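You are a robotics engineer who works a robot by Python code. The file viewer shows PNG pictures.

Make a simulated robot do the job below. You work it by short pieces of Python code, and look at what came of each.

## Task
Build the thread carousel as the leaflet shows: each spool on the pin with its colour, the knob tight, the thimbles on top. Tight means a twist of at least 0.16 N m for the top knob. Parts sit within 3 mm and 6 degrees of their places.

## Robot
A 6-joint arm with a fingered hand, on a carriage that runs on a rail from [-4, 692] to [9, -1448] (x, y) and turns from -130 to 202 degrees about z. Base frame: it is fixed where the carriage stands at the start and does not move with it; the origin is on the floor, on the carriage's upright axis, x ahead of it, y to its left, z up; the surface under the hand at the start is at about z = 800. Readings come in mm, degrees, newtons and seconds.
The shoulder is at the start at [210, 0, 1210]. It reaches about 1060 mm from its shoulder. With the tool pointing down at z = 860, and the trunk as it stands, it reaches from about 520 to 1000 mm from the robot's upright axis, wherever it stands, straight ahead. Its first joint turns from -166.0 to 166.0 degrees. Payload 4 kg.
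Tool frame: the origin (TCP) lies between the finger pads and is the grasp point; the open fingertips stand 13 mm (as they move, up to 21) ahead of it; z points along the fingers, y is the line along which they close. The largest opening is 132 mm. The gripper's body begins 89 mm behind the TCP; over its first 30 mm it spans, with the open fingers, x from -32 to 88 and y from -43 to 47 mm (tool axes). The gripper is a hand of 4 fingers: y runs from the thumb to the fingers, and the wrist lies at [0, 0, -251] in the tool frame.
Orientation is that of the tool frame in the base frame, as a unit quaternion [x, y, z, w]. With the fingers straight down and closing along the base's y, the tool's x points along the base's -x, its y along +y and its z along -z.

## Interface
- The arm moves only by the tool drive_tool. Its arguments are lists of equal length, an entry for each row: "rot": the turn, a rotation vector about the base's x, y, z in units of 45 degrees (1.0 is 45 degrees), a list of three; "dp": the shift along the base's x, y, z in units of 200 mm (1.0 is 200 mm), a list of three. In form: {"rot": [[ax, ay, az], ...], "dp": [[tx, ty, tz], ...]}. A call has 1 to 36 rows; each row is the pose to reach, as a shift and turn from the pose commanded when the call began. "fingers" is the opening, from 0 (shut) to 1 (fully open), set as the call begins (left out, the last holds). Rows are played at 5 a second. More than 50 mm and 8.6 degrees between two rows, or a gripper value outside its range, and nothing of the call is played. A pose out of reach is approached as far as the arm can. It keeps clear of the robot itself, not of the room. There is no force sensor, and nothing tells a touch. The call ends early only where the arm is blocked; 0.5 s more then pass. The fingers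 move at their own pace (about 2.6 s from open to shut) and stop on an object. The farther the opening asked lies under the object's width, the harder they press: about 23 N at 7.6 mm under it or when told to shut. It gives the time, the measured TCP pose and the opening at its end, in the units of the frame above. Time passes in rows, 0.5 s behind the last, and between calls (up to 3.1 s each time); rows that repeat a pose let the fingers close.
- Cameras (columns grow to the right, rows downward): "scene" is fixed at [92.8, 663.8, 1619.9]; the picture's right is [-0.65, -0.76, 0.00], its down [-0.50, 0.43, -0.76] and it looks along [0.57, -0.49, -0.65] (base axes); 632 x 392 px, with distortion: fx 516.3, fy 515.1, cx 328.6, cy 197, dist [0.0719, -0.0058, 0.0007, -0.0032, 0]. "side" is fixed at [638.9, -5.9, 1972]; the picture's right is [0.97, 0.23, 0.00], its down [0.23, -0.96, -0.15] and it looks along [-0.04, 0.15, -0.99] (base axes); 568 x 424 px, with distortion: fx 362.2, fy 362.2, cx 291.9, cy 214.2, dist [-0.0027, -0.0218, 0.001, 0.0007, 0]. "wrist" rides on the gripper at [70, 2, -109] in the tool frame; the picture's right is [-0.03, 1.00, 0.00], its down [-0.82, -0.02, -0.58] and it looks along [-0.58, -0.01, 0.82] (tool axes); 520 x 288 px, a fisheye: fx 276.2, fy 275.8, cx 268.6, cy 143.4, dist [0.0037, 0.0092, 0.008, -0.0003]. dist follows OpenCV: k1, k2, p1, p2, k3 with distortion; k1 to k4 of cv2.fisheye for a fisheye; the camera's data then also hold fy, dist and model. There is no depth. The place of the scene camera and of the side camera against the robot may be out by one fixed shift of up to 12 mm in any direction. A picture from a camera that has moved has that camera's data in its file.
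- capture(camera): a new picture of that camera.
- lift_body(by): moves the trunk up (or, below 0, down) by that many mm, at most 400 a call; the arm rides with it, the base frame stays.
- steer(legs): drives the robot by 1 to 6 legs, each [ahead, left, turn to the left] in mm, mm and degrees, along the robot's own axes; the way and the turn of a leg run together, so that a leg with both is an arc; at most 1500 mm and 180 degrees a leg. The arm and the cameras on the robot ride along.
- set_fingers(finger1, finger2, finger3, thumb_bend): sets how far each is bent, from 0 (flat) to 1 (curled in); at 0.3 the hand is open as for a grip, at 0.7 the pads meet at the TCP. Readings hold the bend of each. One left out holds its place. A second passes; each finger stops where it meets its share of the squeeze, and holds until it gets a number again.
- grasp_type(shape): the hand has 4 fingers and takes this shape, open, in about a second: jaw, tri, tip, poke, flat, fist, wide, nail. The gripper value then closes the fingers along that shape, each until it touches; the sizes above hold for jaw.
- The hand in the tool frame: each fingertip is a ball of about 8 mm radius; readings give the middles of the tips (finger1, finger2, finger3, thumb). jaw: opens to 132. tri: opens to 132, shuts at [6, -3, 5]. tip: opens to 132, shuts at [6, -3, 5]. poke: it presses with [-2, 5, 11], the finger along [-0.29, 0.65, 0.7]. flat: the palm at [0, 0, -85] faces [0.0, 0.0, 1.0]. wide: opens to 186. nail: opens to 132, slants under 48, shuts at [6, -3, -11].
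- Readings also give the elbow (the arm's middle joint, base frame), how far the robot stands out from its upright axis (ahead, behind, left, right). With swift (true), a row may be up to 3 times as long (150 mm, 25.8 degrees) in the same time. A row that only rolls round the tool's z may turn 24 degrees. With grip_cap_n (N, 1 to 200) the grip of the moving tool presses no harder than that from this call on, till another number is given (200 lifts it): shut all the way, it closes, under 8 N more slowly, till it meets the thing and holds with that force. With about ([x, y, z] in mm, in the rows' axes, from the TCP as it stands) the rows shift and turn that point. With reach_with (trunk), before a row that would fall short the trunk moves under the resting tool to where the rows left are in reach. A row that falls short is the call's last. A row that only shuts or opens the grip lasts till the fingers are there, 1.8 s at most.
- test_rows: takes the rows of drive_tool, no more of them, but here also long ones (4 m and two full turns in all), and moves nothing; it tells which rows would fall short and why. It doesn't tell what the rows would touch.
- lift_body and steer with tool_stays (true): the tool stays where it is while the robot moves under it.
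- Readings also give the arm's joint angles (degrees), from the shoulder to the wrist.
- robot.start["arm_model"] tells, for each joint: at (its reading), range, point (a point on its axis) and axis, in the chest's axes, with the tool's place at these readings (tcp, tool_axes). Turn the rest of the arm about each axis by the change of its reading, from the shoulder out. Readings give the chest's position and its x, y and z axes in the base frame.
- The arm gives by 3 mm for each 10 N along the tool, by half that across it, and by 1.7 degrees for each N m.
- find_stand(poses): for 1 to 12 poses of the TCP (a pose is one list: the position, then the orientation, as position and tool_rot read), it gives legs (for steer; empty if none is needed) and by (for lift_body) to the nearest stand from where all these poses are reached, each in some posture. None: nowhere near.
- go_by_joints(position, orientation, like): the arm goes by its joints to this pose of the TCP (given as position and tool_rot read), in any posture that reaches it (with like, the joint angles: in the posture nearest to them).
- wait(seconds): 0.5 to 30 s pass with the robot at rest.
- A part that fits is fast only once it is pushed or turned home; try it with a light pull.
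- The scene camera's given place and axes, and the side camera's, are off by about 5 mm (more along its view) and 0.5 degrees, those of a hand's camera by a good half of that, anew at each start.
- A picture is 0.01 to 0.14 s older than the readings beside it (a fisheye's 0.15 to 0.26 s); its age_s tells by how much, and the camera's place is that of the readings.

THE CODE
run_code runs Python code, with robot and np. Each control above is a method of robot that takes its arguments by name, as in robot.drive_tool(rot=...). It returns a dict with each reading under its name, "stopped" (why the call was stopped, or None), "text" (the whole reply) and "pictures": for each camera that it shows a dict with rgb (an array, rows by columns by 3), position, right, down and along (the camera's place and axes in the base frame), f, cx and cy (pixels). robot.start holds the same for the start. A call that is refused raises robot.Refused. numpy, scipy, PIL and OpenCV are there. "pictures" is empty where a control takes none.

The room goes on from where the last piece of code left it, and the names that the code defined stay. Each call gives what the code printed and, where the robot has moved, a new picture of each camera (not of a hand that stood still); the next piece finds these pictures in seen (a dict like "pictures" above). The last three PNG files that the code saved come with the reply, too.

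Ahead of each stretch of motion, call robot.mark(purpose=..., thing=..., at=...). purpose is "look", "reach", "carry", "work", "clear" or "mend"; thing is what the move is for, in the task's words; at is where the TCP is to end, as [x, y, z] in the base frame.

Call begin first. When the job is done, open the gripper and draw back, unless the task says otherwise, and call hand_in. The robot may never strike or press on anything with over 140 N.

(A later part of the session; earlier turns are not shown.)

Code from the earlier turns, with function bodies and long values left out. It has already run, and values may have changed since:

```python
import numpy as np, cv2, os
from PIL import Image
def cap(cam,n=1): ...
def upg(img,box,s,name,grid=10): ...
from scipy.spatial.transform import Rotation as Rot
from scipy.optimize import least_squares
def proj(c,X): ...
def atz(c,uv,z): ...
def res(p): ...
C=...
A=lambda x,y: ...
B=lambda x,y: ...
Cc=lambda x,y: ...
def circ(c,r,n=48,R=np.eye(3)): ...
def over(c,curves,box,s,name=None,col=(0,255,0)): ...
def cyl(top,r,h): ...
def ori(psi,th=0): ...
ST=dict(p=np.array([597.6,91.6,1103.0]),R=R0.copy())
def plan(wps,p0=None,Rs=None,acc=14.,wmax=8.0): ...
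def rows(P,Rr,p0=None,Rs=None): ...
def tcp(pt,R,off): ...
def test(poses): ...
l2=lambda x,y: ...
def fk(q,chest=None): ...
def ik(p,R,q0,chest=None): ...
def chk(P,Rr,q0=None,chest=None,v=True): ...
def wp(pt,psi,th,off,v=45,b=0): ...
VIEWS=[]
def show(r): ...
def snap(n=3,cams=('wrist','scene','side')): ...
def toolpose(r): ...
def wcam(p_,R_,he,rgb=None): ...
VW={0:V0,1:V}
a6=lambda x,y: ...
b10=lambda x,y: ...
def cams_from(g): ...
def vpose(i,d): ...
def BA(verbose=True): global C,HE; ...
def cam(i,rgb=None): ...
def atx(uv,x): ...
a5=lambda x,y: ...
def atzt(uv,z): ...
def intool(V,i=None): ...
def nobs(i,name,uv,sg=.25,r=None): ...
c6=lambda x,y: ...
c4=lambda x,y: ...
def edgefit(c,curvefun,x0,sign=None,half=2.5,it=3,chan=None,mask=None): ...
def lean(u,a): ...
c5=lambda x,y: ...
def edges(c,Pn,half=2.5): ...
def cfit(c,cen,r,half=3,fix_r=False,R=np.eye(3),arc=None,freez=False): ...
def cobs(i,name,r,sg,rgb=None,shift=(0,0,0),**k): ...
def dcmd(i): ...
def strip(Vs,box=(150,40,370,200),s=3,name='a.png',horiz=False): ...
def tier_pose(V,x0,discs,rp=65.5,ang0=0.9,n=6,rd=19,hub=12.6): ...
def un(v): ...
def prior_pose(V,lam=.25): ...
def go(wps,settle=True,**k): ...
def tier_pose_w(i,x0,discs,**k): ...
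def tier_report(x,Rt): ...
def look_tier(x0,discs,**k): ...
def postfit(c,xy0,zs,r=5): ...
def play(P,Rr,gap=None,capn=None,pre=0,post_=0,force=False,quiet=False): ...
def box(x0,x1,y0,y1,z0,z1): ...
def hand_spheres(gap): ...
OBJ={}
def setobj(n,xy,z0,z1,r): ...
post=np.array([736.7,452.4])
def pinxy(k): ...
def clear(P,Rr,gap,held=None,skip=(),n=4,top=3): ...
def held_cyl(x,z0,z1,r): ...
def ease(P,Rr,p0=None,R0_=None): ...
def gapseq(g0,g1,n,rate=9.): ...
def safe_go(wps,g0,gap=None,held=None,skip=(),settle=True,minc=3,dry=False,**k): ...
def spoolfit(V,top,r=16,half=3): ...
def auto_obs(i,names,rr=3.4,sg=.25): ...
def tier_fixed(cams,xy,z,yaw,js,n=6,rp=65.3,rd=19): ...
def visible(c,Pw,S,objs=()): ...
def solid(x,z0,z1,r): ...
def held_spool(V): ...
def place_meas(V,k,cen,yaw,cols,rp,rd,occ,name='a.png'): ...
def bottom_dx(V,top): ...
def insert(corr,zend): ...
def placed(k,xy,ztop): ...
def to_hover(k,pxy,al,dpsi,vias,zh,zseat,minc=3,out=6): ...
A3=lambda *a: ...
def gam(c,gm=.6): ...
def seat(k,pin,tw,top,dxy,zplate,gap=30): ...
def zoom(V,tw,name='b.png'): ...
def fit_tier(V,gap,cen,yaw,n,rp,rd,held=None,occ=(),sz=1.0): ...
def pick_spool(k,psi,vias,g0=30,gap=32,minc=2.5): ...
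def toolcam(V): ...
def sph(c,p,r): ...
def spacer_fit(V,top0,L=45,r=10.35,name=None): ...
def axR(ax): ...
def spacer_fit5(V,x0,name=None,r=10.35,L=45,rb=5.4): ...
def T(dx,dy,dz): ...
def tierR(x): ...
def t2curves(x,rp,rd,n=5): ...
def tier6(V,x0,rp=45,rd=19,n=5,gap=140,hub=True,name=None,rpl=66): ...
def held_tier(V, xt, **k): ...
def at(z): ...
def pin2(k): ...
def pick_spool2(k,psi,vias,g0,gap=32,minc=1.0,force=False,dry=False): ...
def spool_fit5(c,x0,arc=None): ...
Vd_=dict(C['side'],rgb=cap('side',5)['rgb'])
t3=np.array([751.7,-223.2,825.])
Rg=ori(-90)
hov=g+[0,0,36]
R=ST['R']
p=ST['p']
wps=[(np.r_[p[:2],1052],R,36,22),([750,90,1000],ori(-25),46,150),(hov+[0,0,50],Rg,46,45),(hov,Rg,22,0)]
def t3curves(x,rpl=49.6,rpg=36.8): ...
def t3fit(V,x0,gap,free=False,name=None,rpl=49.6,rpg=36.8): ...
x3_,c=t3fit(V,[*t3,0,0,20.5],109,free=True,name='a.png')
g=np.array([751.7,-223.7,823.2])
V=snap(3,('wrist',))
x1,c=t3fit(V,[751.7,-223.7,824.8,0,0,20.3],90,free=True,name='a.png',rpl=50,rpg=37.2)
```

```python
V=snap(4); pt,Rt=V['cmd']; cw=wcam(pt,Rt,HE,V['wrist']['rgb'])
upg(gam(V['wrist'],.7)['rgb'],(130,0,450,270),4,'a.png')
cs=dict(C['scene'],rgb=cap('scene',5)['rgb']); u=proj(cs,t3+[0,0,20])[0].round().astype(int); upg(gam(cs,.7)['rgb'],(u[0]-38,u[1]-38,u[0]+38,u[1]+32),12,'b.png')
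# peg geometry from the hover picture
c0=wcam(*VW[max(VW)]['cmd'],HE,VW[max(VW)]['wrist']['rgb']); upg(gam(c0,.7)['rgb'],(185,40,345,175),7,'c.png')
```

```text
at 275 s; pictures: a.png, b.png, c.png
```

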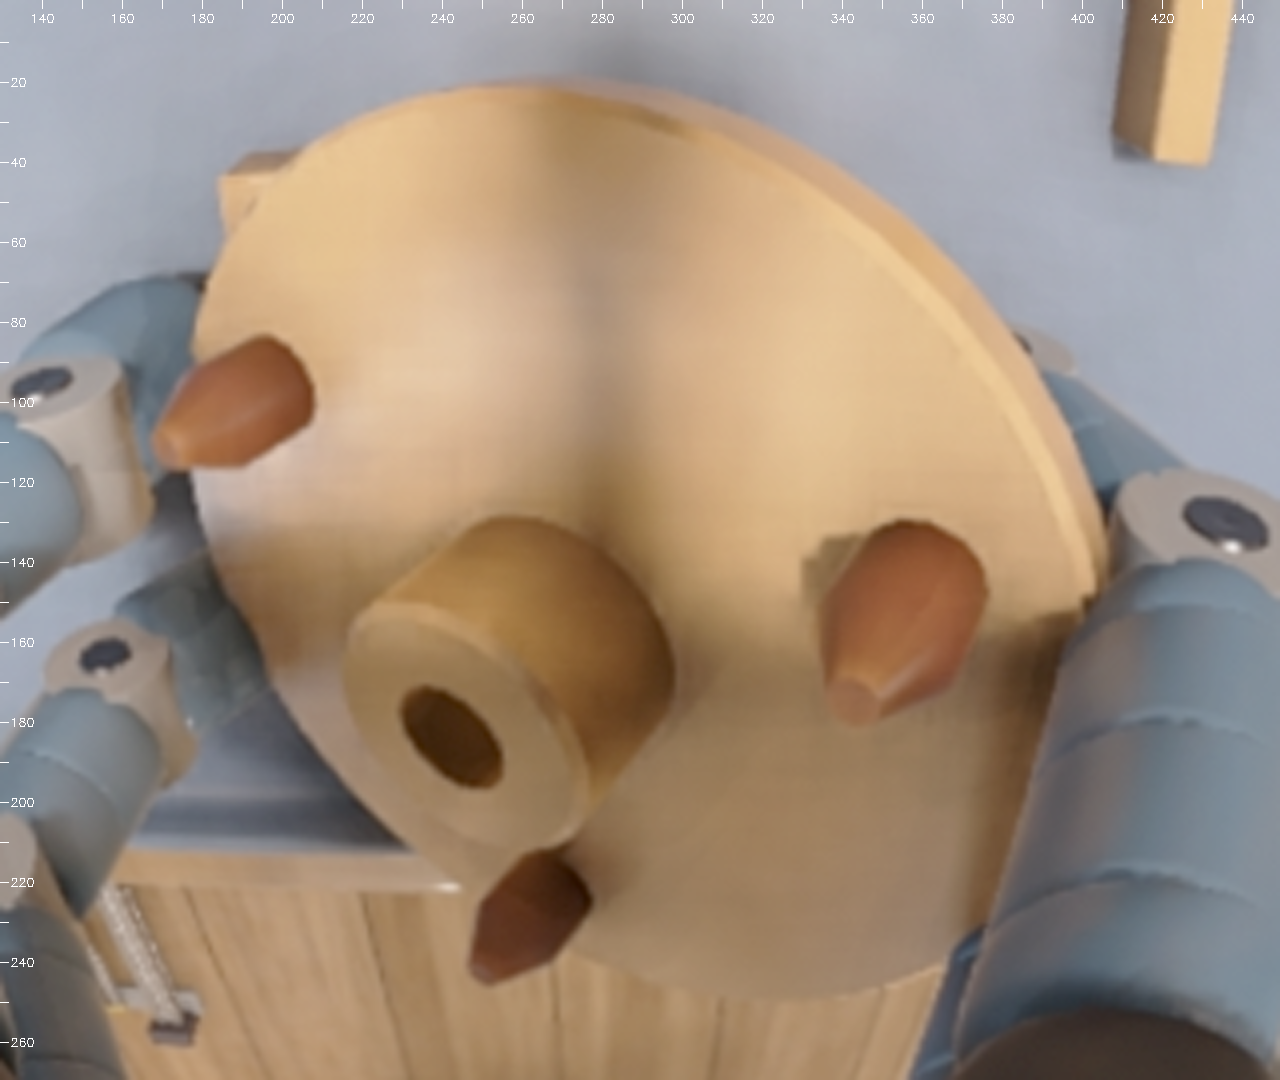

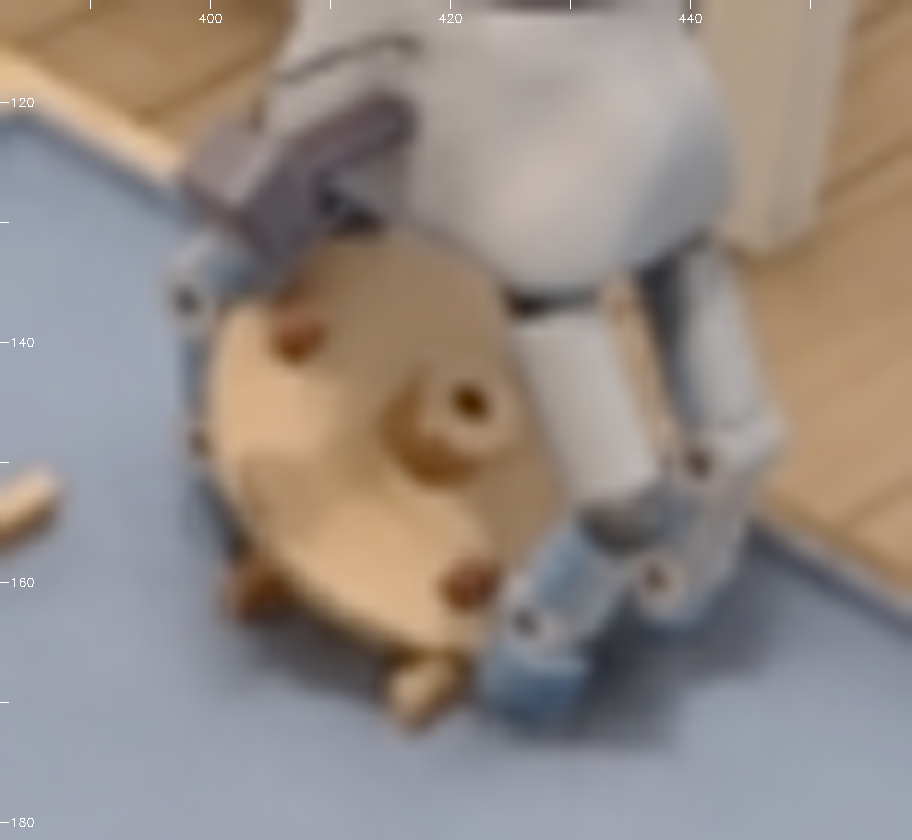

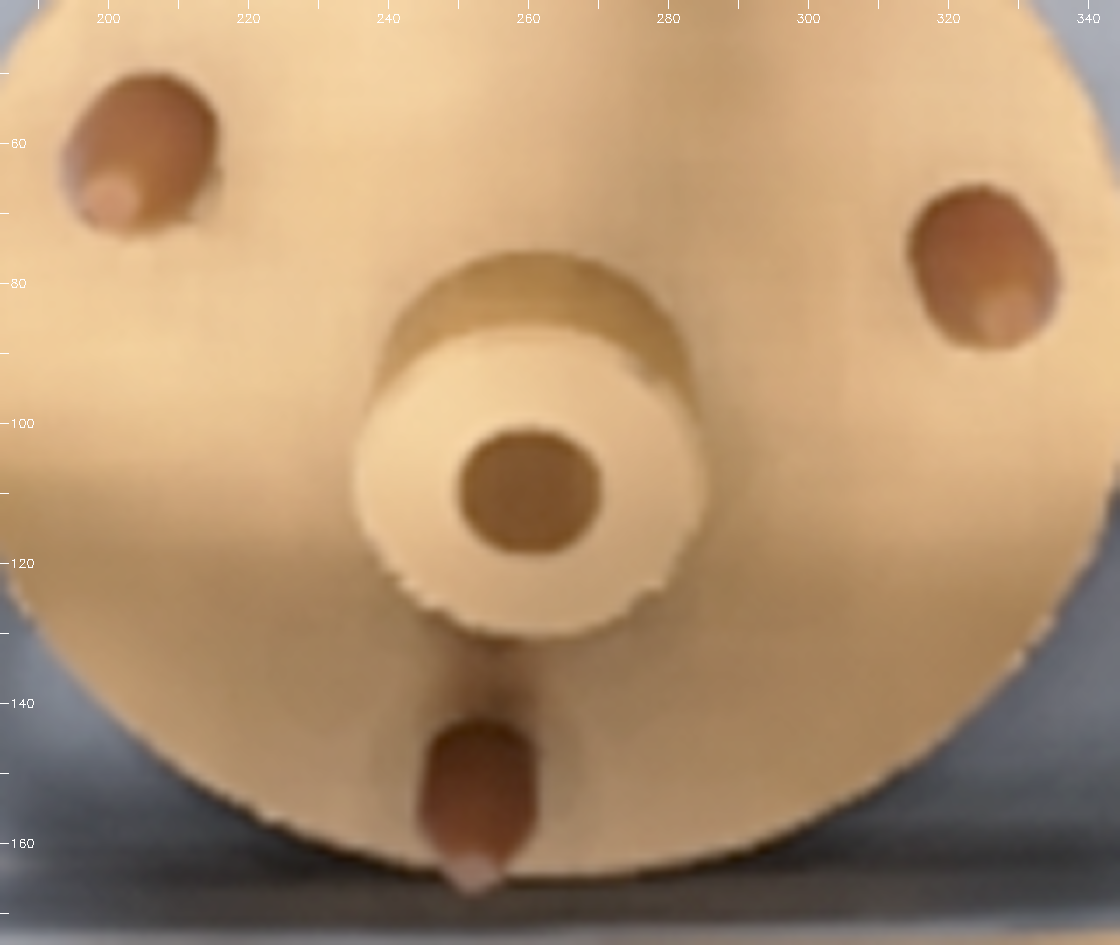

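```python
def pts3(x,rpg=37,hp=15.5):
    Rr=tierR(x); return np.array([x[:3]+16*Rr[:,2]]+[x[:3]+Rr@[rpg*np.cos(2*np.pi*j/3),rpg*np.sin(2*np.pi*j/3),hp] for j in range(3)])
uv0=np.array([[260.2,109.6],[328,85],[200.3,68],[252,164.2]]); uv1=np.array([[242.5,183.5],[343,175],[172,111.5],[251,242]])
s=least_squares(lambda y:(proj(c0,pts3(np.r_[y[:2],824,0,0,y[2]],y[3],y[4]))-uv0).ravel(),[751.7,-223.7,20.3,37,15]); print(s.x,s.fun.round(1)); rpg,hp=s.x[3:]
s=least_squares(lambda y:(proj(cw,pts3(y,rpg,hp))-uv1).ravel(),[755,-223,840,0,-35,20]); print(s.x,s.fun.round(1)); xb=s.x
Rr=tierR(xb); rim=circ(xb[:3],50,72,Rr); print('rim z',rim[:,2].min(),rim[:,2].max(),'x',rim[:,0].min(),rim[:,0].max())
over(cw,[rim,circ(xb[:3]-8*Rr[:,2],50,72,Rr),circ(xb[:3]+16*Rr[:,2],5.42,48,Rr),circ(xb[:3]+16*Rr[:,2],13,48,Rr)],(130,0,450,270),4,'a.png')
print('rest corner',atz(cw,[184,44],817),atz(cs,[417,169],815),atz(cs,[403,161],812))
print(pt+np.array(ST['r']['fingertips'])@Rt.T)
```

```text
[ 751.73 -223.35   20.37   37.28   15.  ] [-0.2 -0.   0.5  0.3 -0.3  0.3  0.  -0.7]
[ 756.03 -220.84  848.28    0.36  -32.49   29.05] [ 0.7  0.1 -0.3 -0.  -0.3 -0.2 -0.1  0.1]
rim z 821.4338569398255 875.126780135693 x 713.8572619429558 798.2000021939432
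rest corner [ 721.19 -183.51  817.  ] [ 726.89 -186.79  815.  ] [ 775.72 -187.74  812.  ]
[[ 784.  -206.3  818.9]
 [ 785.2 -241.4  819. ]
 [ 716.  -241.8  818.8]
 [ 712.2 -204.9  817.9]]
at 275 s; pictures: a.png
```

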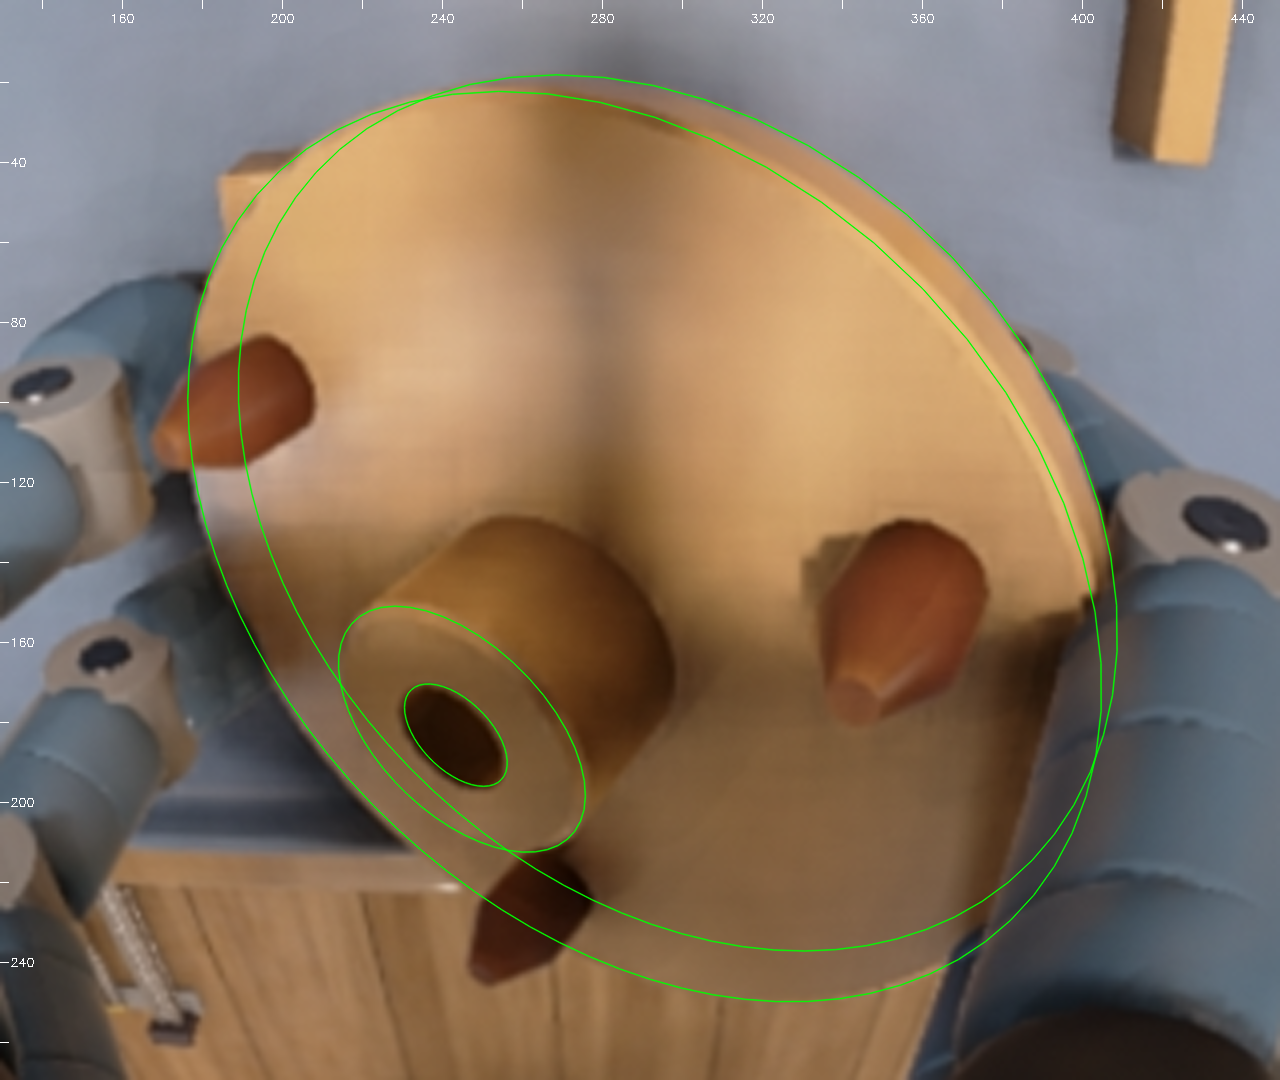

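```python
robot.mark(purpose='mend',thing='top tier',at=g.round().tolist())
play([g]*8,[Rg]*8,gap=126,capn=200,quiet=True)
V=snap(3); Image.fromarray(cv2.resize(V['wrist']['rgb'],None,fx=2.5,fy=2.5,interpolation=cv2.INTER_CUBIC)).save('a.png')
```

```text
t 278.7 stop None pos [751.4, -222.6, 823.6] cmd [ 751.7 -223.7  823.2] rot [0.706, 0.708, 0.001, -0.001] gap 126.3 q [22.5, 59.1, 0.0, 94.8, 0.5, 26.3, -23.1] chest [210.9, -0.6, 1211.2]
  tips [[17.8, 71.6, 5.1], [-18.7, 71.0, 5.2], [-17.6, -70.6, 5.3], [19.1, -70.7, 5.2]] bend [0.32, 0.32, 0.32, 0.32]
at 279 s; pictures: scene, wrist, side, a.png
```

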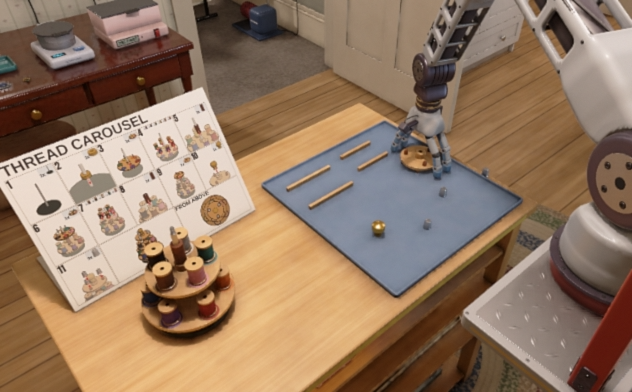

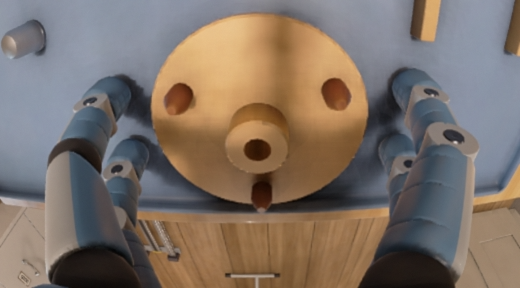

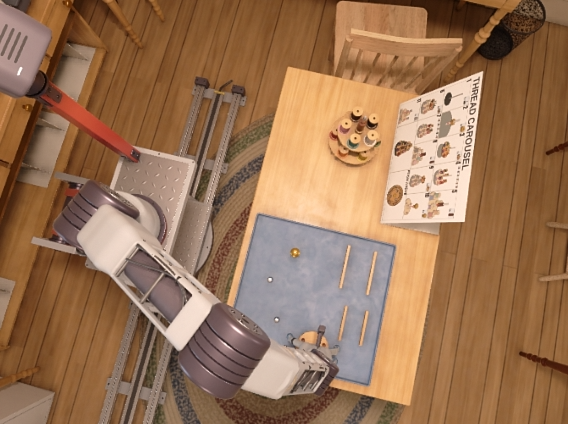

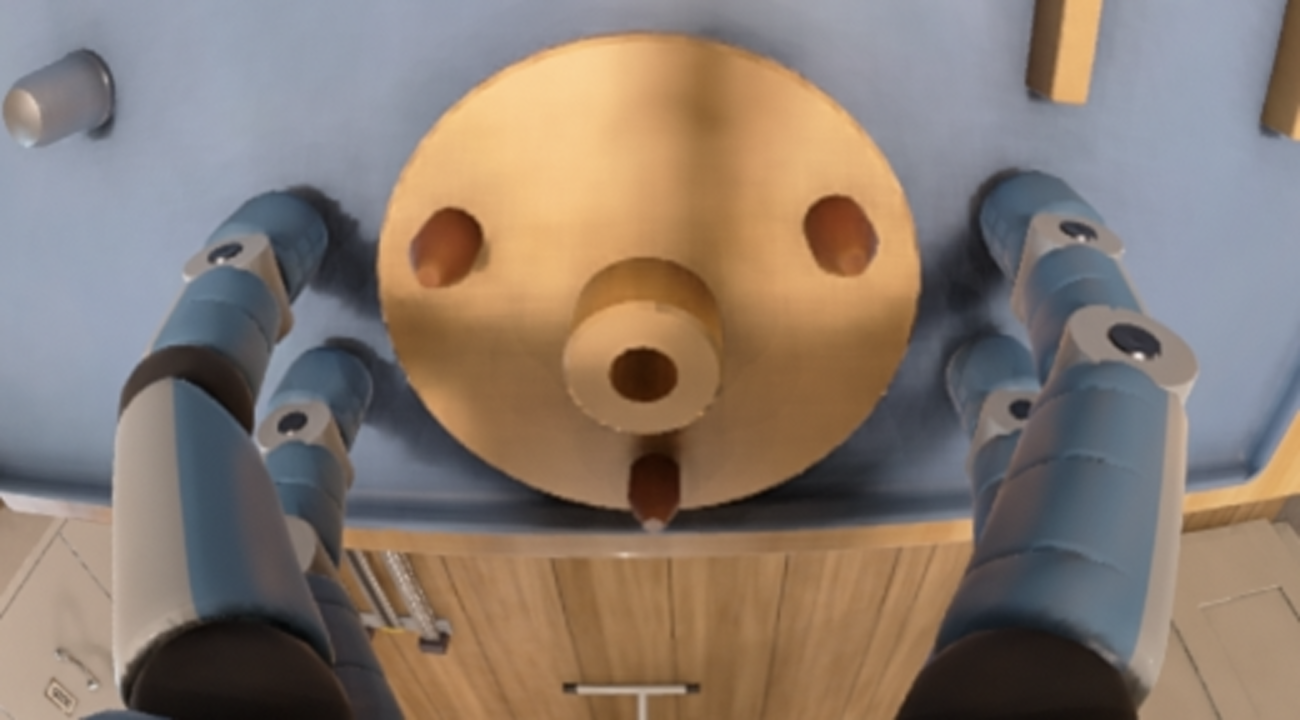

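```python
pt,Rt=V['cmd']; cw=wcam(pt,Rt,HE,V['wrist']['rgb'])
uv2=np.array([[257.3,149.8],[341,104.5],[171.5,109],[261.5,209]])
s=least_squares(lambda y:(proj(cw,pts3(np.r_[y[:3],0,0,y[3]],rpg,hp))-uv2).ravel(),[751.7,-223.7,824,32]); print(s.x,s.fun.round(1))
x1,c=t3fit(V,np.r_[s.x[:3],0,0,s.x[3]],126,free=True,name='a.png',rpl=50,rpg=37.2)
print(cfit(c,x1[:3]+[0,0,16],5.42,freez=True))
# two-view height from the hover picture and the tier's rim
x2,c=t3fit(V,x1,126,free=False,rpl=50,rpg=37.2)
cs=dict(C['scene'],rgb=cap('scene',5)['rgb']); u=proj(cs,t3)[0].round().astype(int)
over(gam(cs,.7),[circ(x2[:3],50,96),circ(x2[:3]-[0,0,8],50,96),circ(x2[:3]+[0,0,16],5.4)],(u[0]-30,u[1]-28,u[0]+30,u[1]+25),14,'b.png')
```

```text
[ 751.59 -221.62  824.93   30.24] [-0.1 -1.   0.5  0.5 -0.3  0.8 -0.2 -0.4]
  T3 [ 751.41 -222.44  824.57    0.12    0.01   30.27   50.4    37.73] res 0.15 tool [ 1.26 -0.29 -1.37] axis [-0.12  0.01]
(array([ 751.49, -221.52,  841.8 ]), 5.42, np.float64(0.06942806173398866), np.float64(1.0))
  T3 [ 751.45 -221.96  825.3     0.      0.03   30.28   50.01   37.31] res 0.17 tool [ 1.74 -0.25 -2.1 ] axis [-0.    0.03]
at 279 s; pictures: a.png, b.png
```

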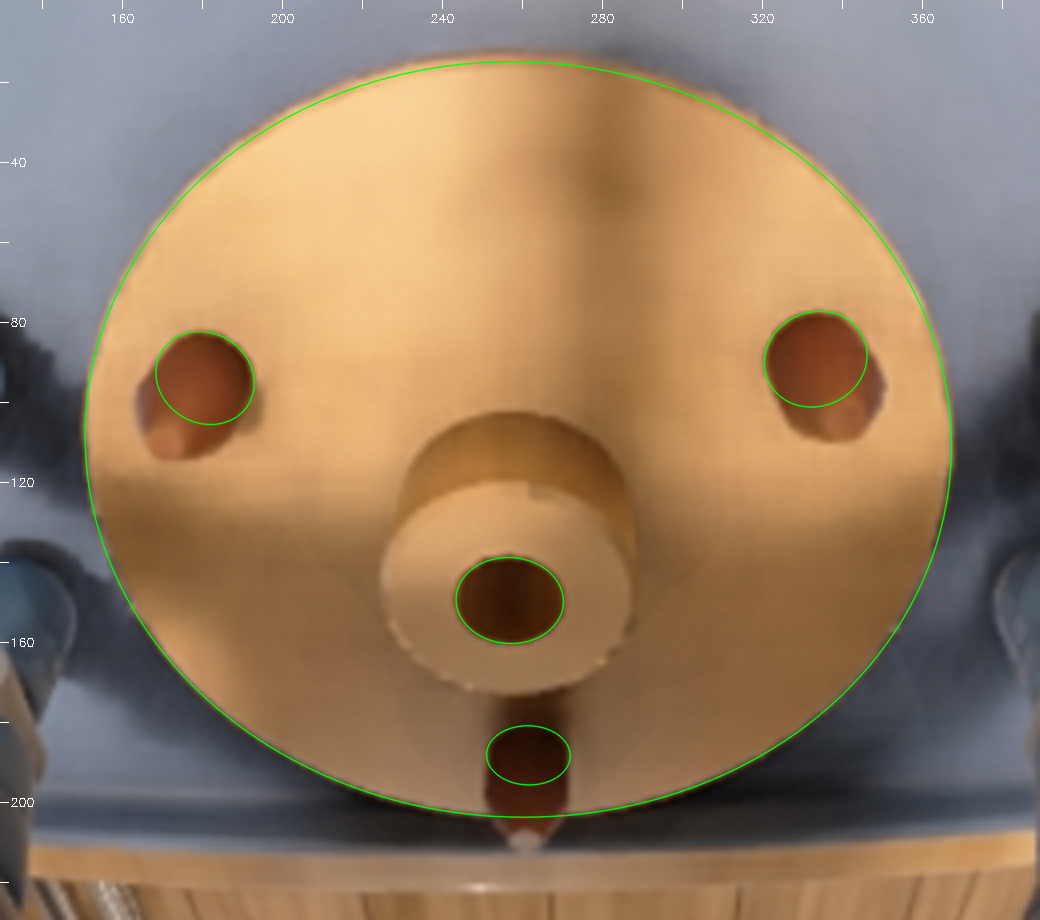

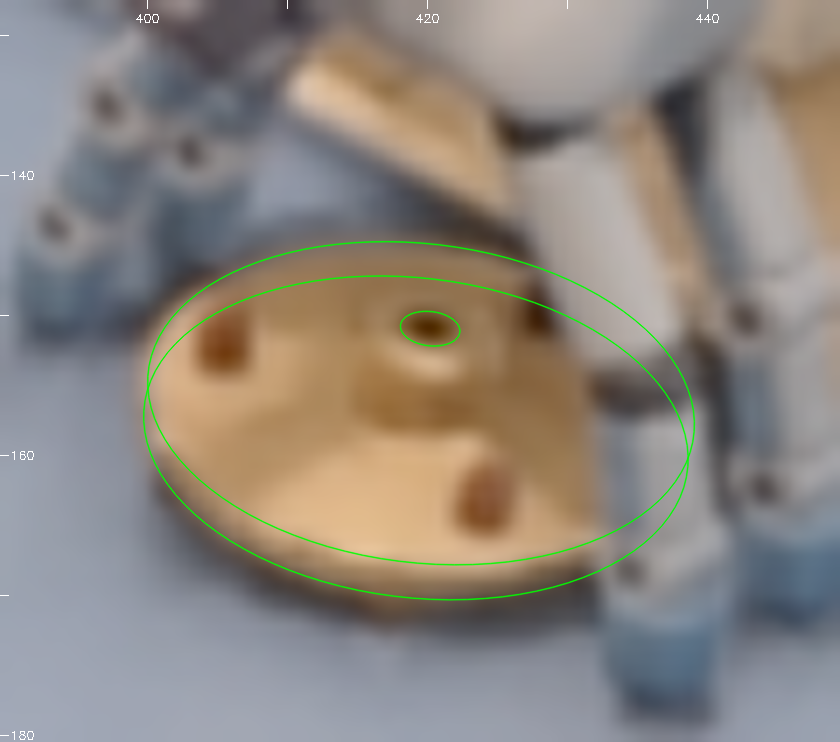

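```python
g=np.array([751.5,-222.0,826.1])
play([g]*6,[Rg]*6,gap=0,capn=10,quiet=True)
V=snap(3,('wrist',)); x1,c=t3fit(V,x2,90,name='a.png',rpl=50,rpg=37.3)
```

```text
t 280.4 stop None pos [751.9, -221.3, 826.7] cmd [ 751.5 -222.   826.1] rot [0.706, 0.708, 0.001, -0.001] gap 93.0 q [22.4, 58.6, 0.0, 95.1, 0.5, 26.4, -23.0] chest [210.9, -0.6, 1211.2]
  tips [[18.0, 51.8, 5.3], [-18.2, 48.7, 5.1], [-17.7, -55.0, 6.6], [18.7, -55.0, 6.2]] bend [0.43, 0.45, 0.41, 0.41]
  T3 [ 749.69 -222.09  824.14   -0.2     0.05   29.86   50.01   37.39] res 0.15 tool [-0.09 -1.81  1.96] axis [0.2  0.05]
at 280 s; pictures: scene, wrist, side, a.png
```

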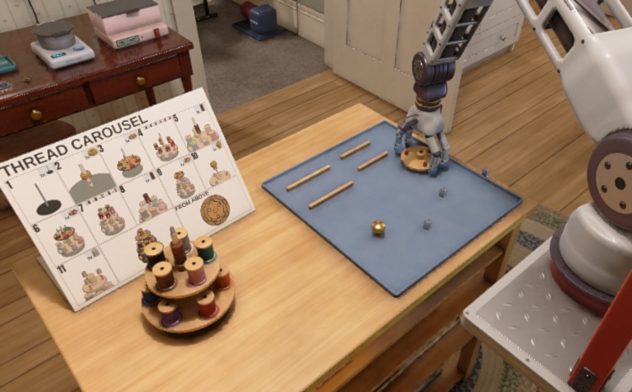

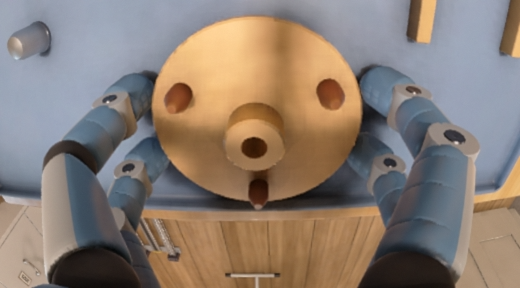

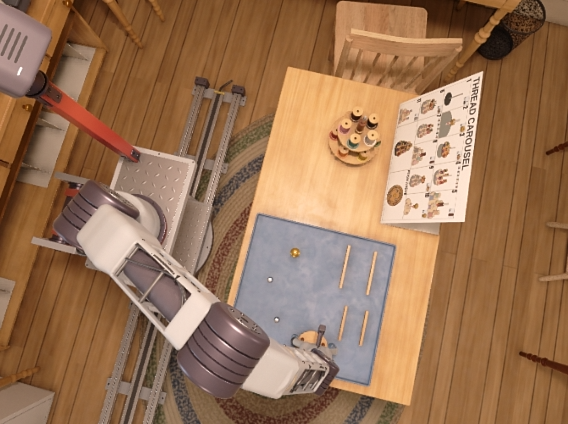

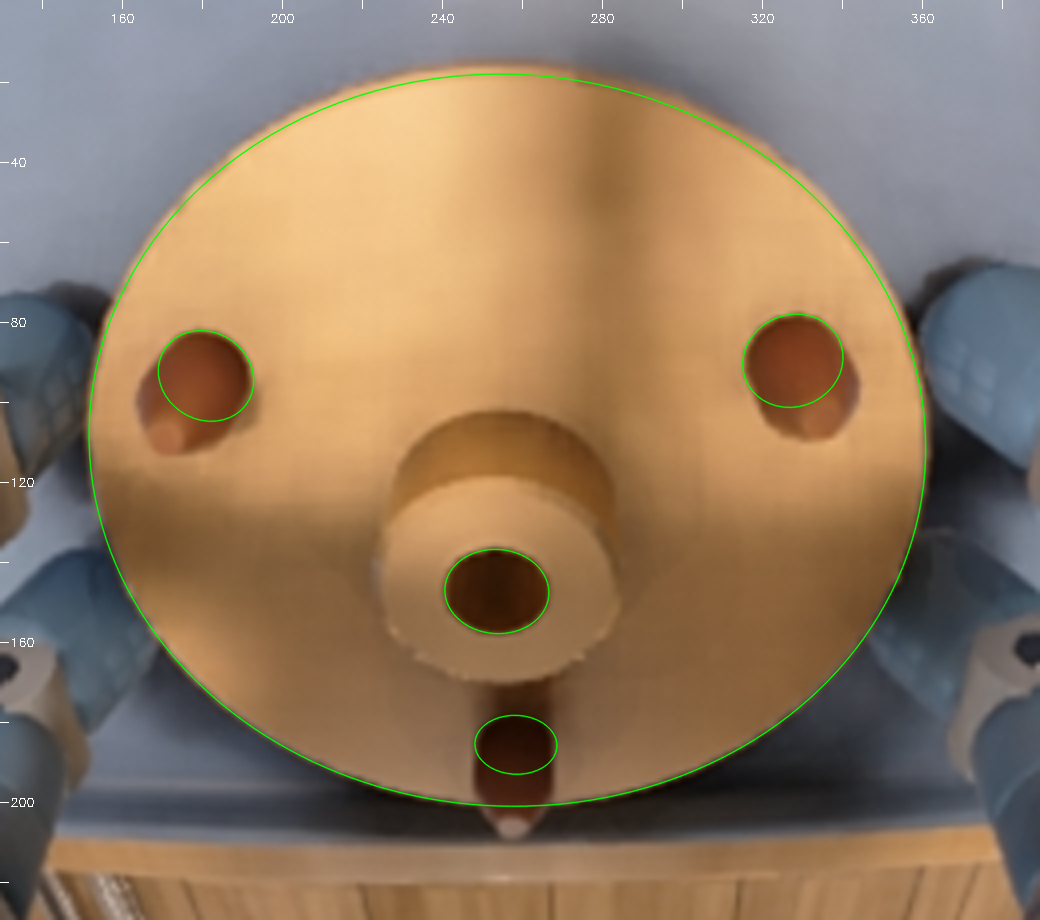

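```python
def held3(V,xt,gap=90,name=None):
    pt,Rt=V['cmd']; Rr=Rt@xt[1]; ax=Rr[:,2]; rv=np.cross([0,0,1],ax); rv=rv/max(np.linalg.norm(rv),1e-9)*np.arccos(np.clip(ax[2],-1,1))
    yaw=(Rot.from_rotvec(rv).inv()*Rot.from_matrix(Rr)).as_euler('zyx',degrees=True)[0]
    x,c=t3fit(V,np.r_[pt+Rt@xt[0],np.degrees(rv[:2]),yaw],gap,name=name,rpl=50,rpg=37.3); return x,(Rt.T@(x[:3]-pt),Rt.T@tierR(x))
robot.mark(purpose='carry',thing='top tier',at=[737,452,982])
xt=(Rg.T@(x1[:3]-g),Rg.T@tierR(x1))
go([(g+[0,0,5],Rg,5,0),(g+[0,0,16],Rg,10,0)],settle=False,pre=2)
V=snap(3,('wrist',)); x2,xt2=held3(V,xt,name='a.png')
if np.abs(xt2[0]-xt[0]).max()<1.6 and np.degrees(Rot.from_matrix(xt2[1].T@xt[1]).magnitude())<2:
    Rp=ori(-56); hov=np.r_[post,1024]-Rp@xt2[0]
    HT=np.vstack([held_cyl(0,2,10,50),held_cyl(0,2,10,30),held_cyl(0,2,10,12)])
    safe_go([(g+[0,15,100],ori(-88),32,60),(hov+[3,-120,22],Rp,42,75),(hov+[0,0,15],Rp,24,12),(hov,Rp,10,0)],90,held=HT,skip=('T3','T3p'),minc=2)
    V=snap(3); VW[max(VW)+1]=V; x3,xt3=held3(V,xt2,name='a.png')
    pt,Rt=V['cmd']; cv=[circ(np.r_[post,z],r) for z,r in((972.5,10.3),)]+t3curves(x3,50,37.3)
    u=proj(V['scene'],np.r_[post,1010])[0].round().astype(int); over(gam(V['scene'],.8),cv,(u[0]-42,u[1]-40,u[0]+42,u[1]+42),10,'b.png')
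```

```text
n 5 ok min [ 22.  57.  95.   0.  26. -22.] max [ 22.  59.  96.   0.  27. -22.] step [0. 1. 0. 0. 0. 1.] end [ 22.  57.  96.   0.  27. -22.]
t 282.0 stop None pos [752.1, -221.9, 842.9] cmd [ 751.5 -222.   842.1] rot [0.706, 0.708, 0.001, -0.001] gap 84.5 q [22.4, 56.7, 0.0, 95.8, 0.4, 27.6, -23.0] chest [211.0, -0.6, 1211.2]
  tips [[18.3, 47.7, 4.8], [-18.2, 48.4, 5.2], [-17.9, -52.6, 4.9], [19.2, -53.4, 4.8]] bend [0.46, 0.46, 0.43, 0.44]
  T3 [ 748.71 -221.81  840.39   -0.16    0.09   29.21   49.98   37.39] res 0.17 tool [ 0.19 -2.79  1.71] axis [0.16 0.09]
clear [(5.1, 'post', 25.0), (43.2, 'spB', 25.0), (58.2, 'black', 25.0)]
n 25 ok min [-41.  37.  70.   0.  28. -23.] max [ 22.  56. 108.   0.  59.   7.] step [4. 3. 4. 0. 3. 2.] end [-41.  52.  71.   0.  58.   7.]
t 287.2 stop None pos [739.2, 453.4, 1025.1] cmd [ 739.1  453.8 1025.7] rot [0.469, 0.883, 0.001, 0.002] gap 84.2 q [-40.7, 51.4, 0.0, 70.9, -0.2, 57.6, 6.8] chest [211.0, -0.6, 1211.2]
  tips [[18.3, 47.7, 4.8], [-18.3, 46.9, 6.2], [-17.9, -52.6, 4.9], [19.2, -53.4, 4.8]] bend [0.46, 0.46, 0.43, 0.44]
  T3 [ 736.63  452.62 1024.29   -0.27    0.34   62.97   49.91   37.46] res 0.15 tool [ 0.41 -2.73  1.42] axis [0.03 0.44]
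at 287 s; pictures: scene, wrist, side, a.png, b.png
```

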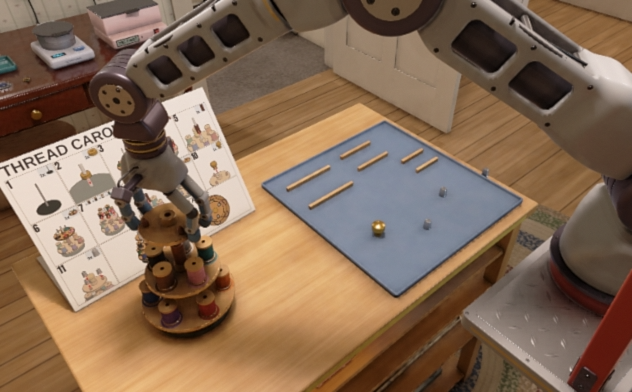

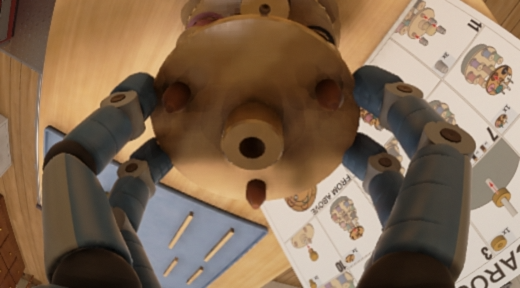

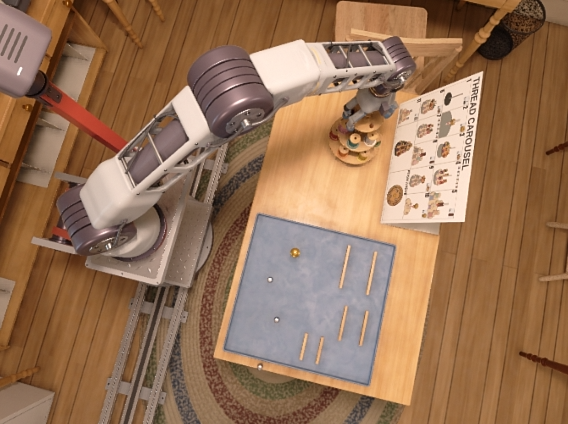

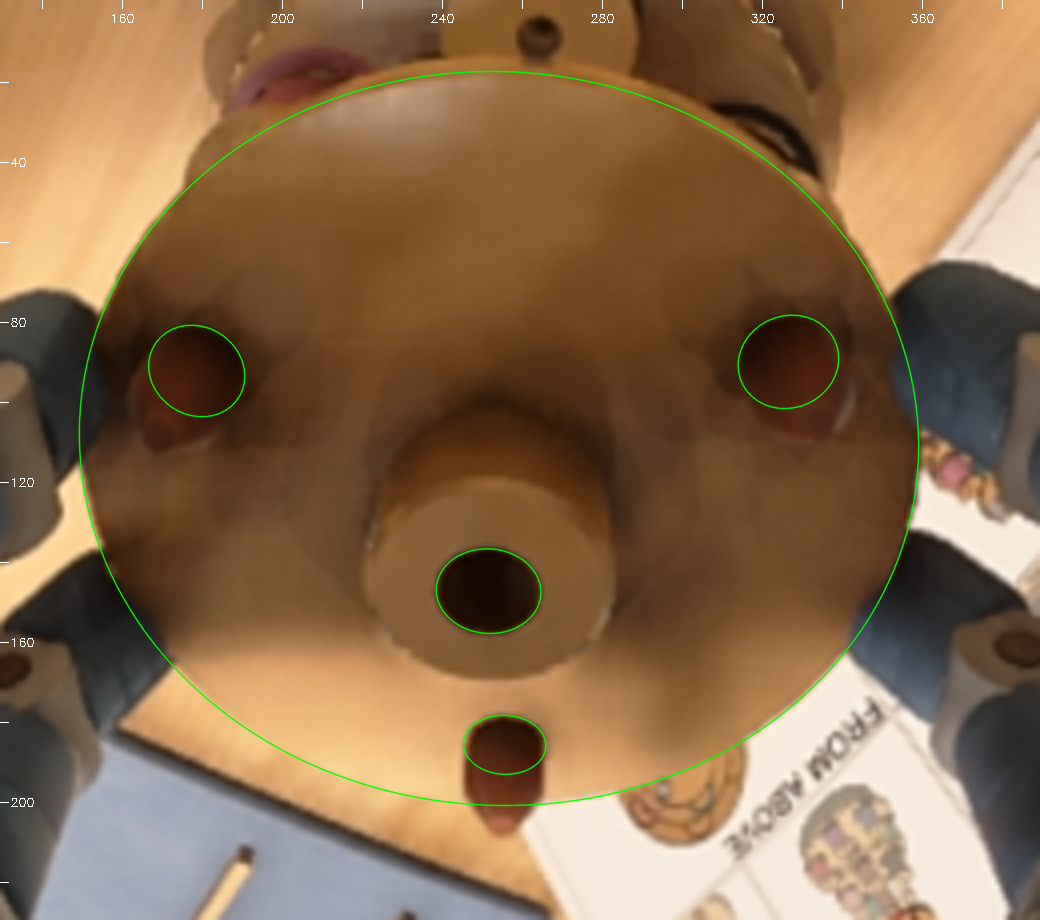

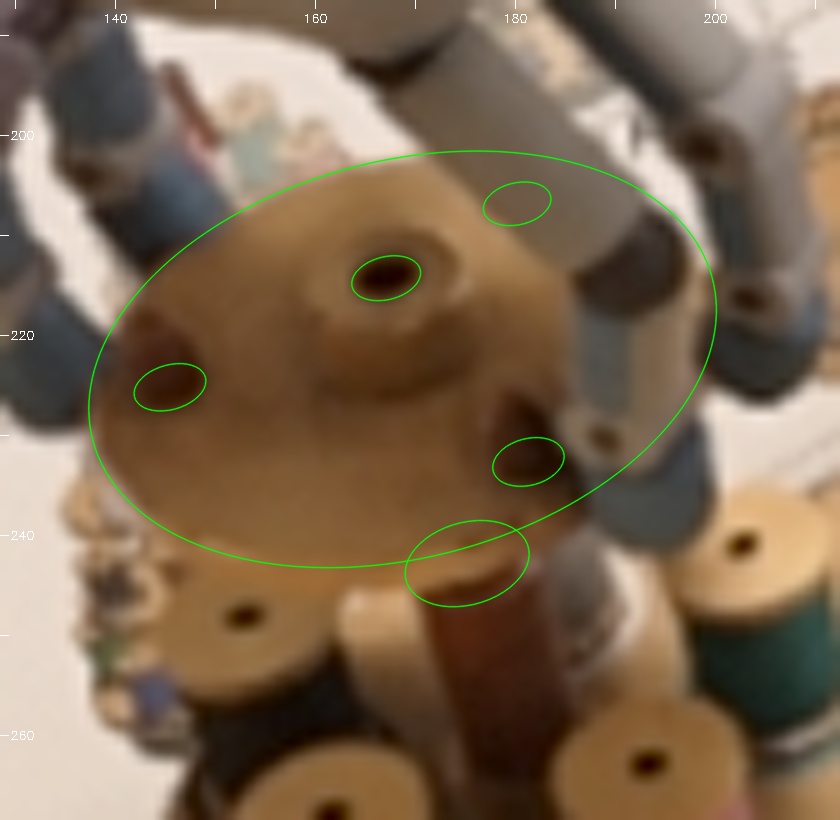

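```python
R=ST['R']
def at(z): return np.r_[736.7,452.3,z]-R@xt3[0]
go([(at(1019),R,5,1),(at(998),R,6,0)],settle=False)
V=snap(3,('wrist',)); x4,xt4=held3(V,xt3,name='a.png')
ok=np.abs(xt4[0]-xt3[0]).max()<1.5 and np.degrees(Rot.from_matrix(xt4[1].T@xt3[1]).magnitude())<2
if ok:
    go([(at(981.5),R,7,0)],settle=False)
    V=snap(3,('wrist',)); x5,xt5=held3(V,xt4)
    robot.mark(purpose='clear',thing='top tier',at=[739,454,1045])
    play([ST['p']],[R],gap=112,capn=200,quiet=True)
    V=snap(4); x6,c=t3fit(V,[*post,980.5,0,0,63],112,name='b.png',rpl=50,rpg=37.3)
```

```text
n 5 ok min [-41.  52.  71.   0.  55.   7.] max [-41.  53.  71.   0.  57.   7.] step [0. 0. 0. 0. 1. 0.] end [-41.  53.  71.   0.  55.   7.]
t 288.6 stop None pos [740.3, 451.2, 999.0] cmd [739.2 453.5 999.4] rot [0.469, 0.883, 0.001, 0.002] gap 84.2 q [-40.6, 53.3, 0.0, 71.4, -0.2, 55.2, 6.7] chest [210.9, -0.6, 1211.2]
  tips [[18.3, 47.7, 4.8], [-18.3, 46.9, 6.2], [-17.9, -52.6, 4.9], [19.2, -53.4, 4.8]] bend [0.46, 0.46, 0.43, 0.44]
  T3 [736.74 452.27 997.91  -0.1    0.3   62.99  49.92  37.49] res 0.23 tool [ 0.36 -2.72  1.51] axis [-0.08  0.3 ]
n 3 ok min [-41.  54.  71.   0.  54.   7.] max [-41.  55.  71.   0.  55.   7.] step [0. 0. 0. 0. 1. 0.] end [-41.  55.  71.   0.  54.   7.]
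t 289.7 stop None pos [739.9, 454.0, 983.8] cmd [739.2 453.5 982.9] rot [0.469, 0.883, 0.001, 0.002] gap 84.2 q [-40.6, 54.5, 0.0, 71.5, -0.2, 53.8, 6.7] chest [210.9, -0.6, 1211.2]
  tips [[18.3, 47.7, 4.8], [-18.3, 46.9, 6.2], [-17.9, -52.6, 4.9], [19.2, -53.4, 4.8]] bend [0.46, 0.46, 0.43, 0.44]
  T3 [736.98 452.1  981.02  -0.26   0.19  63.14  49.92  37.58] res 0.26 tool [ 0.09 -2.61  1.9 ] axis [0.11 0.31]
t 291.2 stop None pos [739.9, 454.0, 984.0] cmd [739.2 453.5 982.9] rot [0.469, 0.883, 0.001, 0.002] gap 112.4 q [-40.6, 54.5, 0.0, 71.6, -0.2, 53.8, 6.7] chest [210.9, -0.6, 1211.2]
  tips [[18.3, 64.3, 4.6], [-17.9, 63.3, 5.1], [-17.8, -64.8, 5.2], [18.8, -63.8, 5.2]] bend [0.36, 0.36, 0.36, 0.36]
  T3 [736.73 452.16 980.05   0.37   0.5   63.24  49.95  37.43] res 0.27 tool [ 0.28 -2.78  2.87] axis [-0.59  0.21]
at 291 s; pictures: scene, wrist, side, a.png, b.png
```

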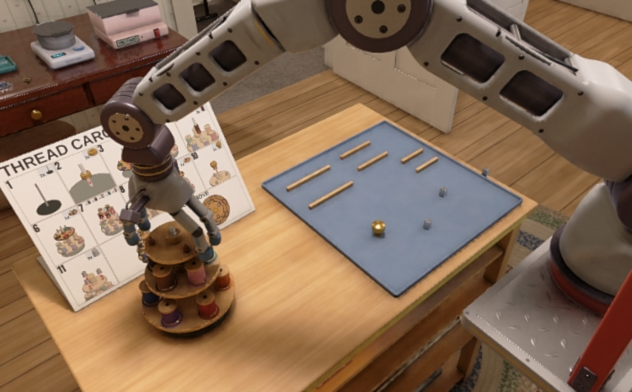

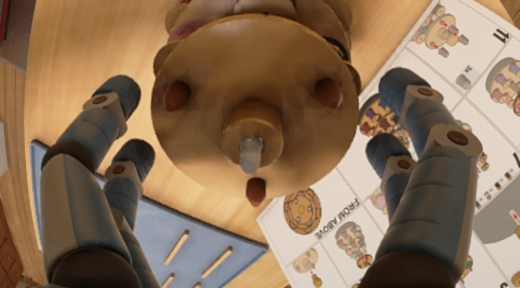

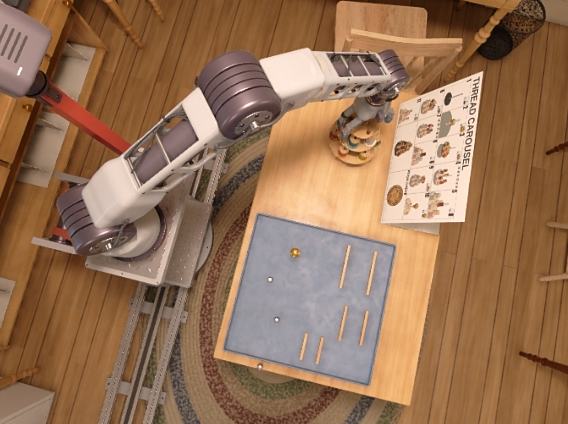

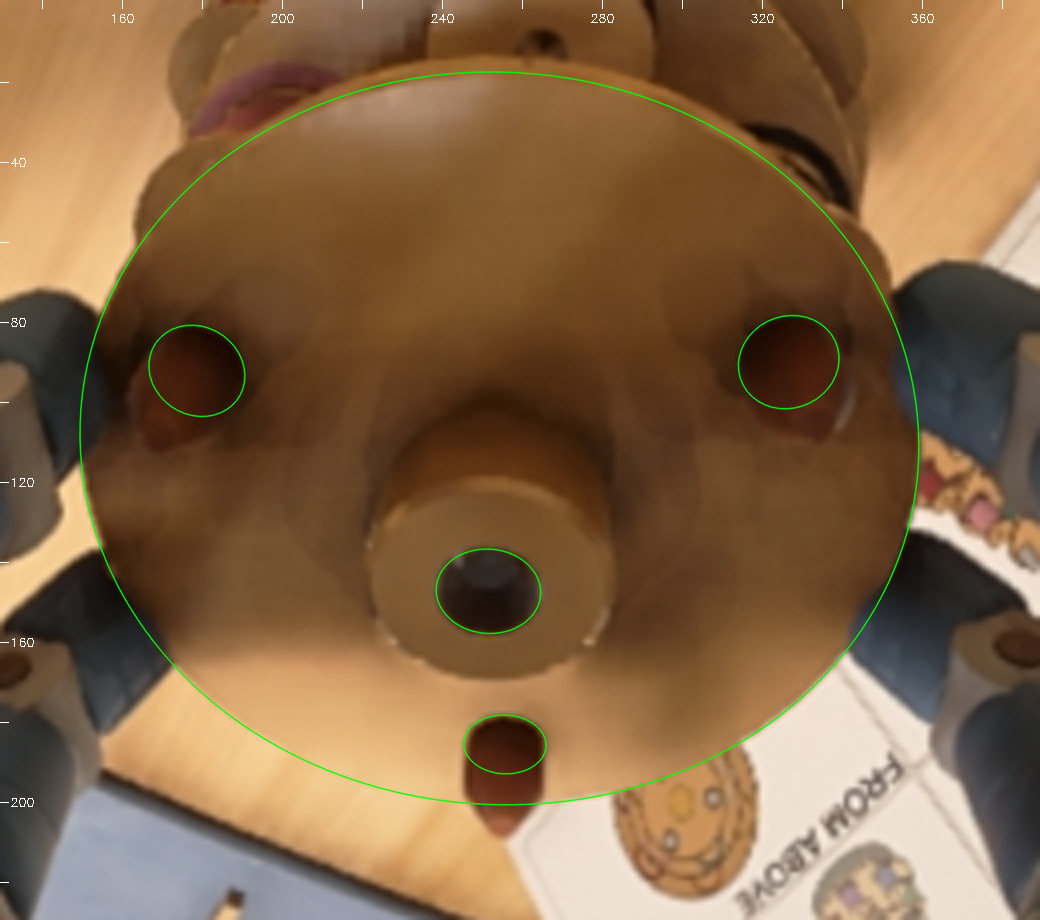

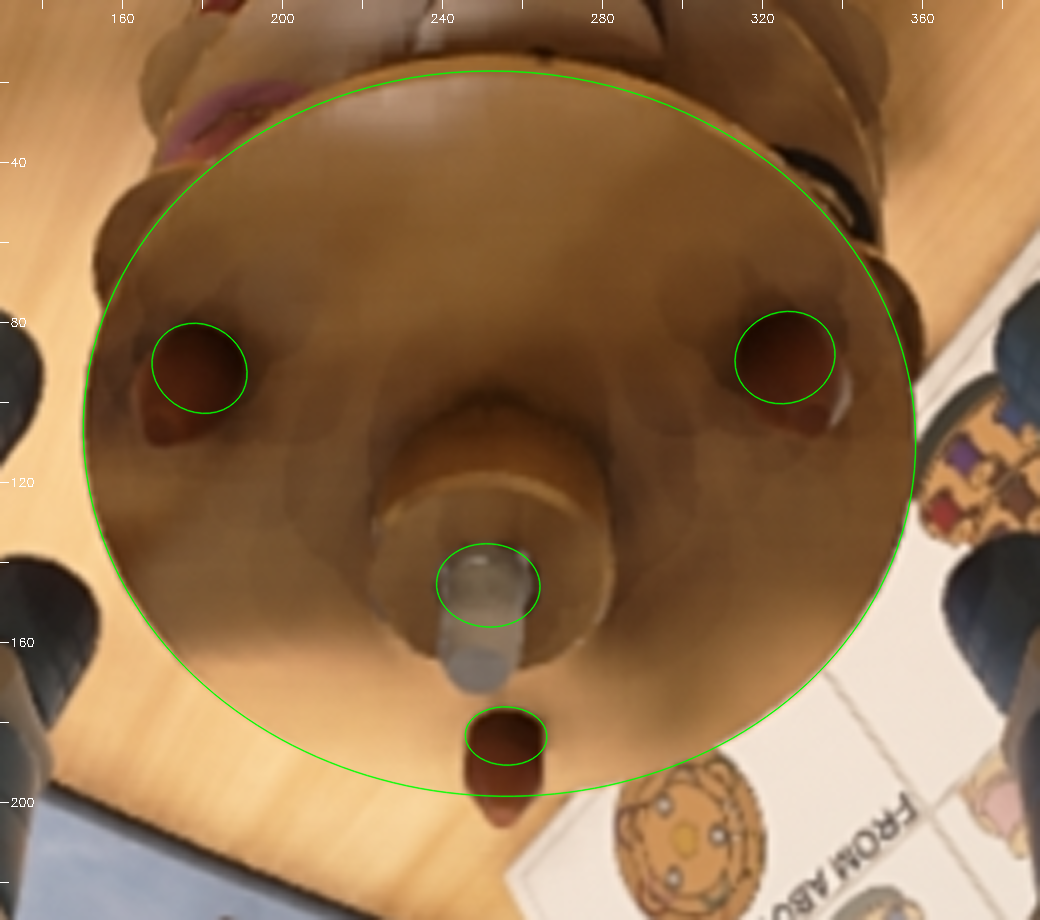

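```python
zT3=980.5; yawT3=63.2
setobj('T3',post,972.5,zT3,50); OBJ.pop('T3p'); setobj('T3hub',post,zT3,zT3+16,13)
def peg(j): a=np.radians(yawT3+120*j); return post+37.3*np.array([np.cos(a),np.sin(a)])
for j in range(3): setobj('peg%d'%j,peg(j),zT3,zT3+15,5.6)
kn=np.array([633,47.4,825.])
cands=[]
for i,v in enumerate(VIEWS):
    if 'wrist' not in v: continue
    c=wcam(*v['cmd'],HE,v['wrist']['rgb']); uv=proj(c,kn)[0]; d=np.linalg.norm(c['position']-kn)
    if 15<uv[0]<505 and 12<uv[1]<276 and (kn-c['position'])@c['along']>0:
        S=hand_spheres(v['r']['finger_gap'])[:72]; S[:,3]+=3; S=np.c_[v['cmd'][0]+S[:,:3]@v['cmd'][1].T,S[:,3]]
        if visible(c,kn[None],S,[])[0]: cands.append((round(d),i,uv.round(),c))
cands.sort(key=lambda t:t[0]); print([(a,b,c_.tolist()) for a,b,c_,_ in cands[:14]])
def rect(c,P,half,n=300,up=(0,0,1)):
    v=P-c['position']; v/=np.linalg.norm(v); e1=np.cross(v,up); e1/=np.linalg.norm(e1); e2=np.cross(v,e1)
    a=np.linspace(-half,half,n); G=P+a[None,:,None]*e1+a[:,None,None]*e2; uv=proj(c,G.reshape(-1,3)).reshape(n,n,2).astype(np.float32)
    return cv2.remap(c['rgb'],uv[...,0],uv[...,1],cv2.INTER_CUBIC),np.degrees(np.arcsin(-v[2]))
L=[];last=-99
for d,i,uv,c in cands:
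    if d-last<6: continue
    last=d; im,el=rect(gam(c,.7),kn,30,380); cv2.putText(im,'d%d el%d'%(d,el),(5,20),0,.6,(255,255,255),1); L.append(im)
    if len(L)==5: break
cs=dict(C['scene'],rgb=cap('scene',6)['rgb']); L.append(rect(gam(cs,.7),kn,30,380)[0])
Image.fromarray(np.vstack([np.hstack(L[:3]),np.hstack(L[3:6])])).save('a.png')
```

```text
[(364, 1, [241.0, 186.0]), (364, 2, [241.0, 186.0]), (540, 94, [30.0, 201.0]), (540, 95, [30.0, 201.0]), (559, 32, [200.0, 257.0]), (562, 93, [40.0, 183.0]), (570, 30, [202.0, 247.0]), (570, 31, [202.0, 247.0]), (576, 3, [133.0, 72.0]), (589, 89, [270.0, 276.0])]
at 291 s; pictures: a.png
```

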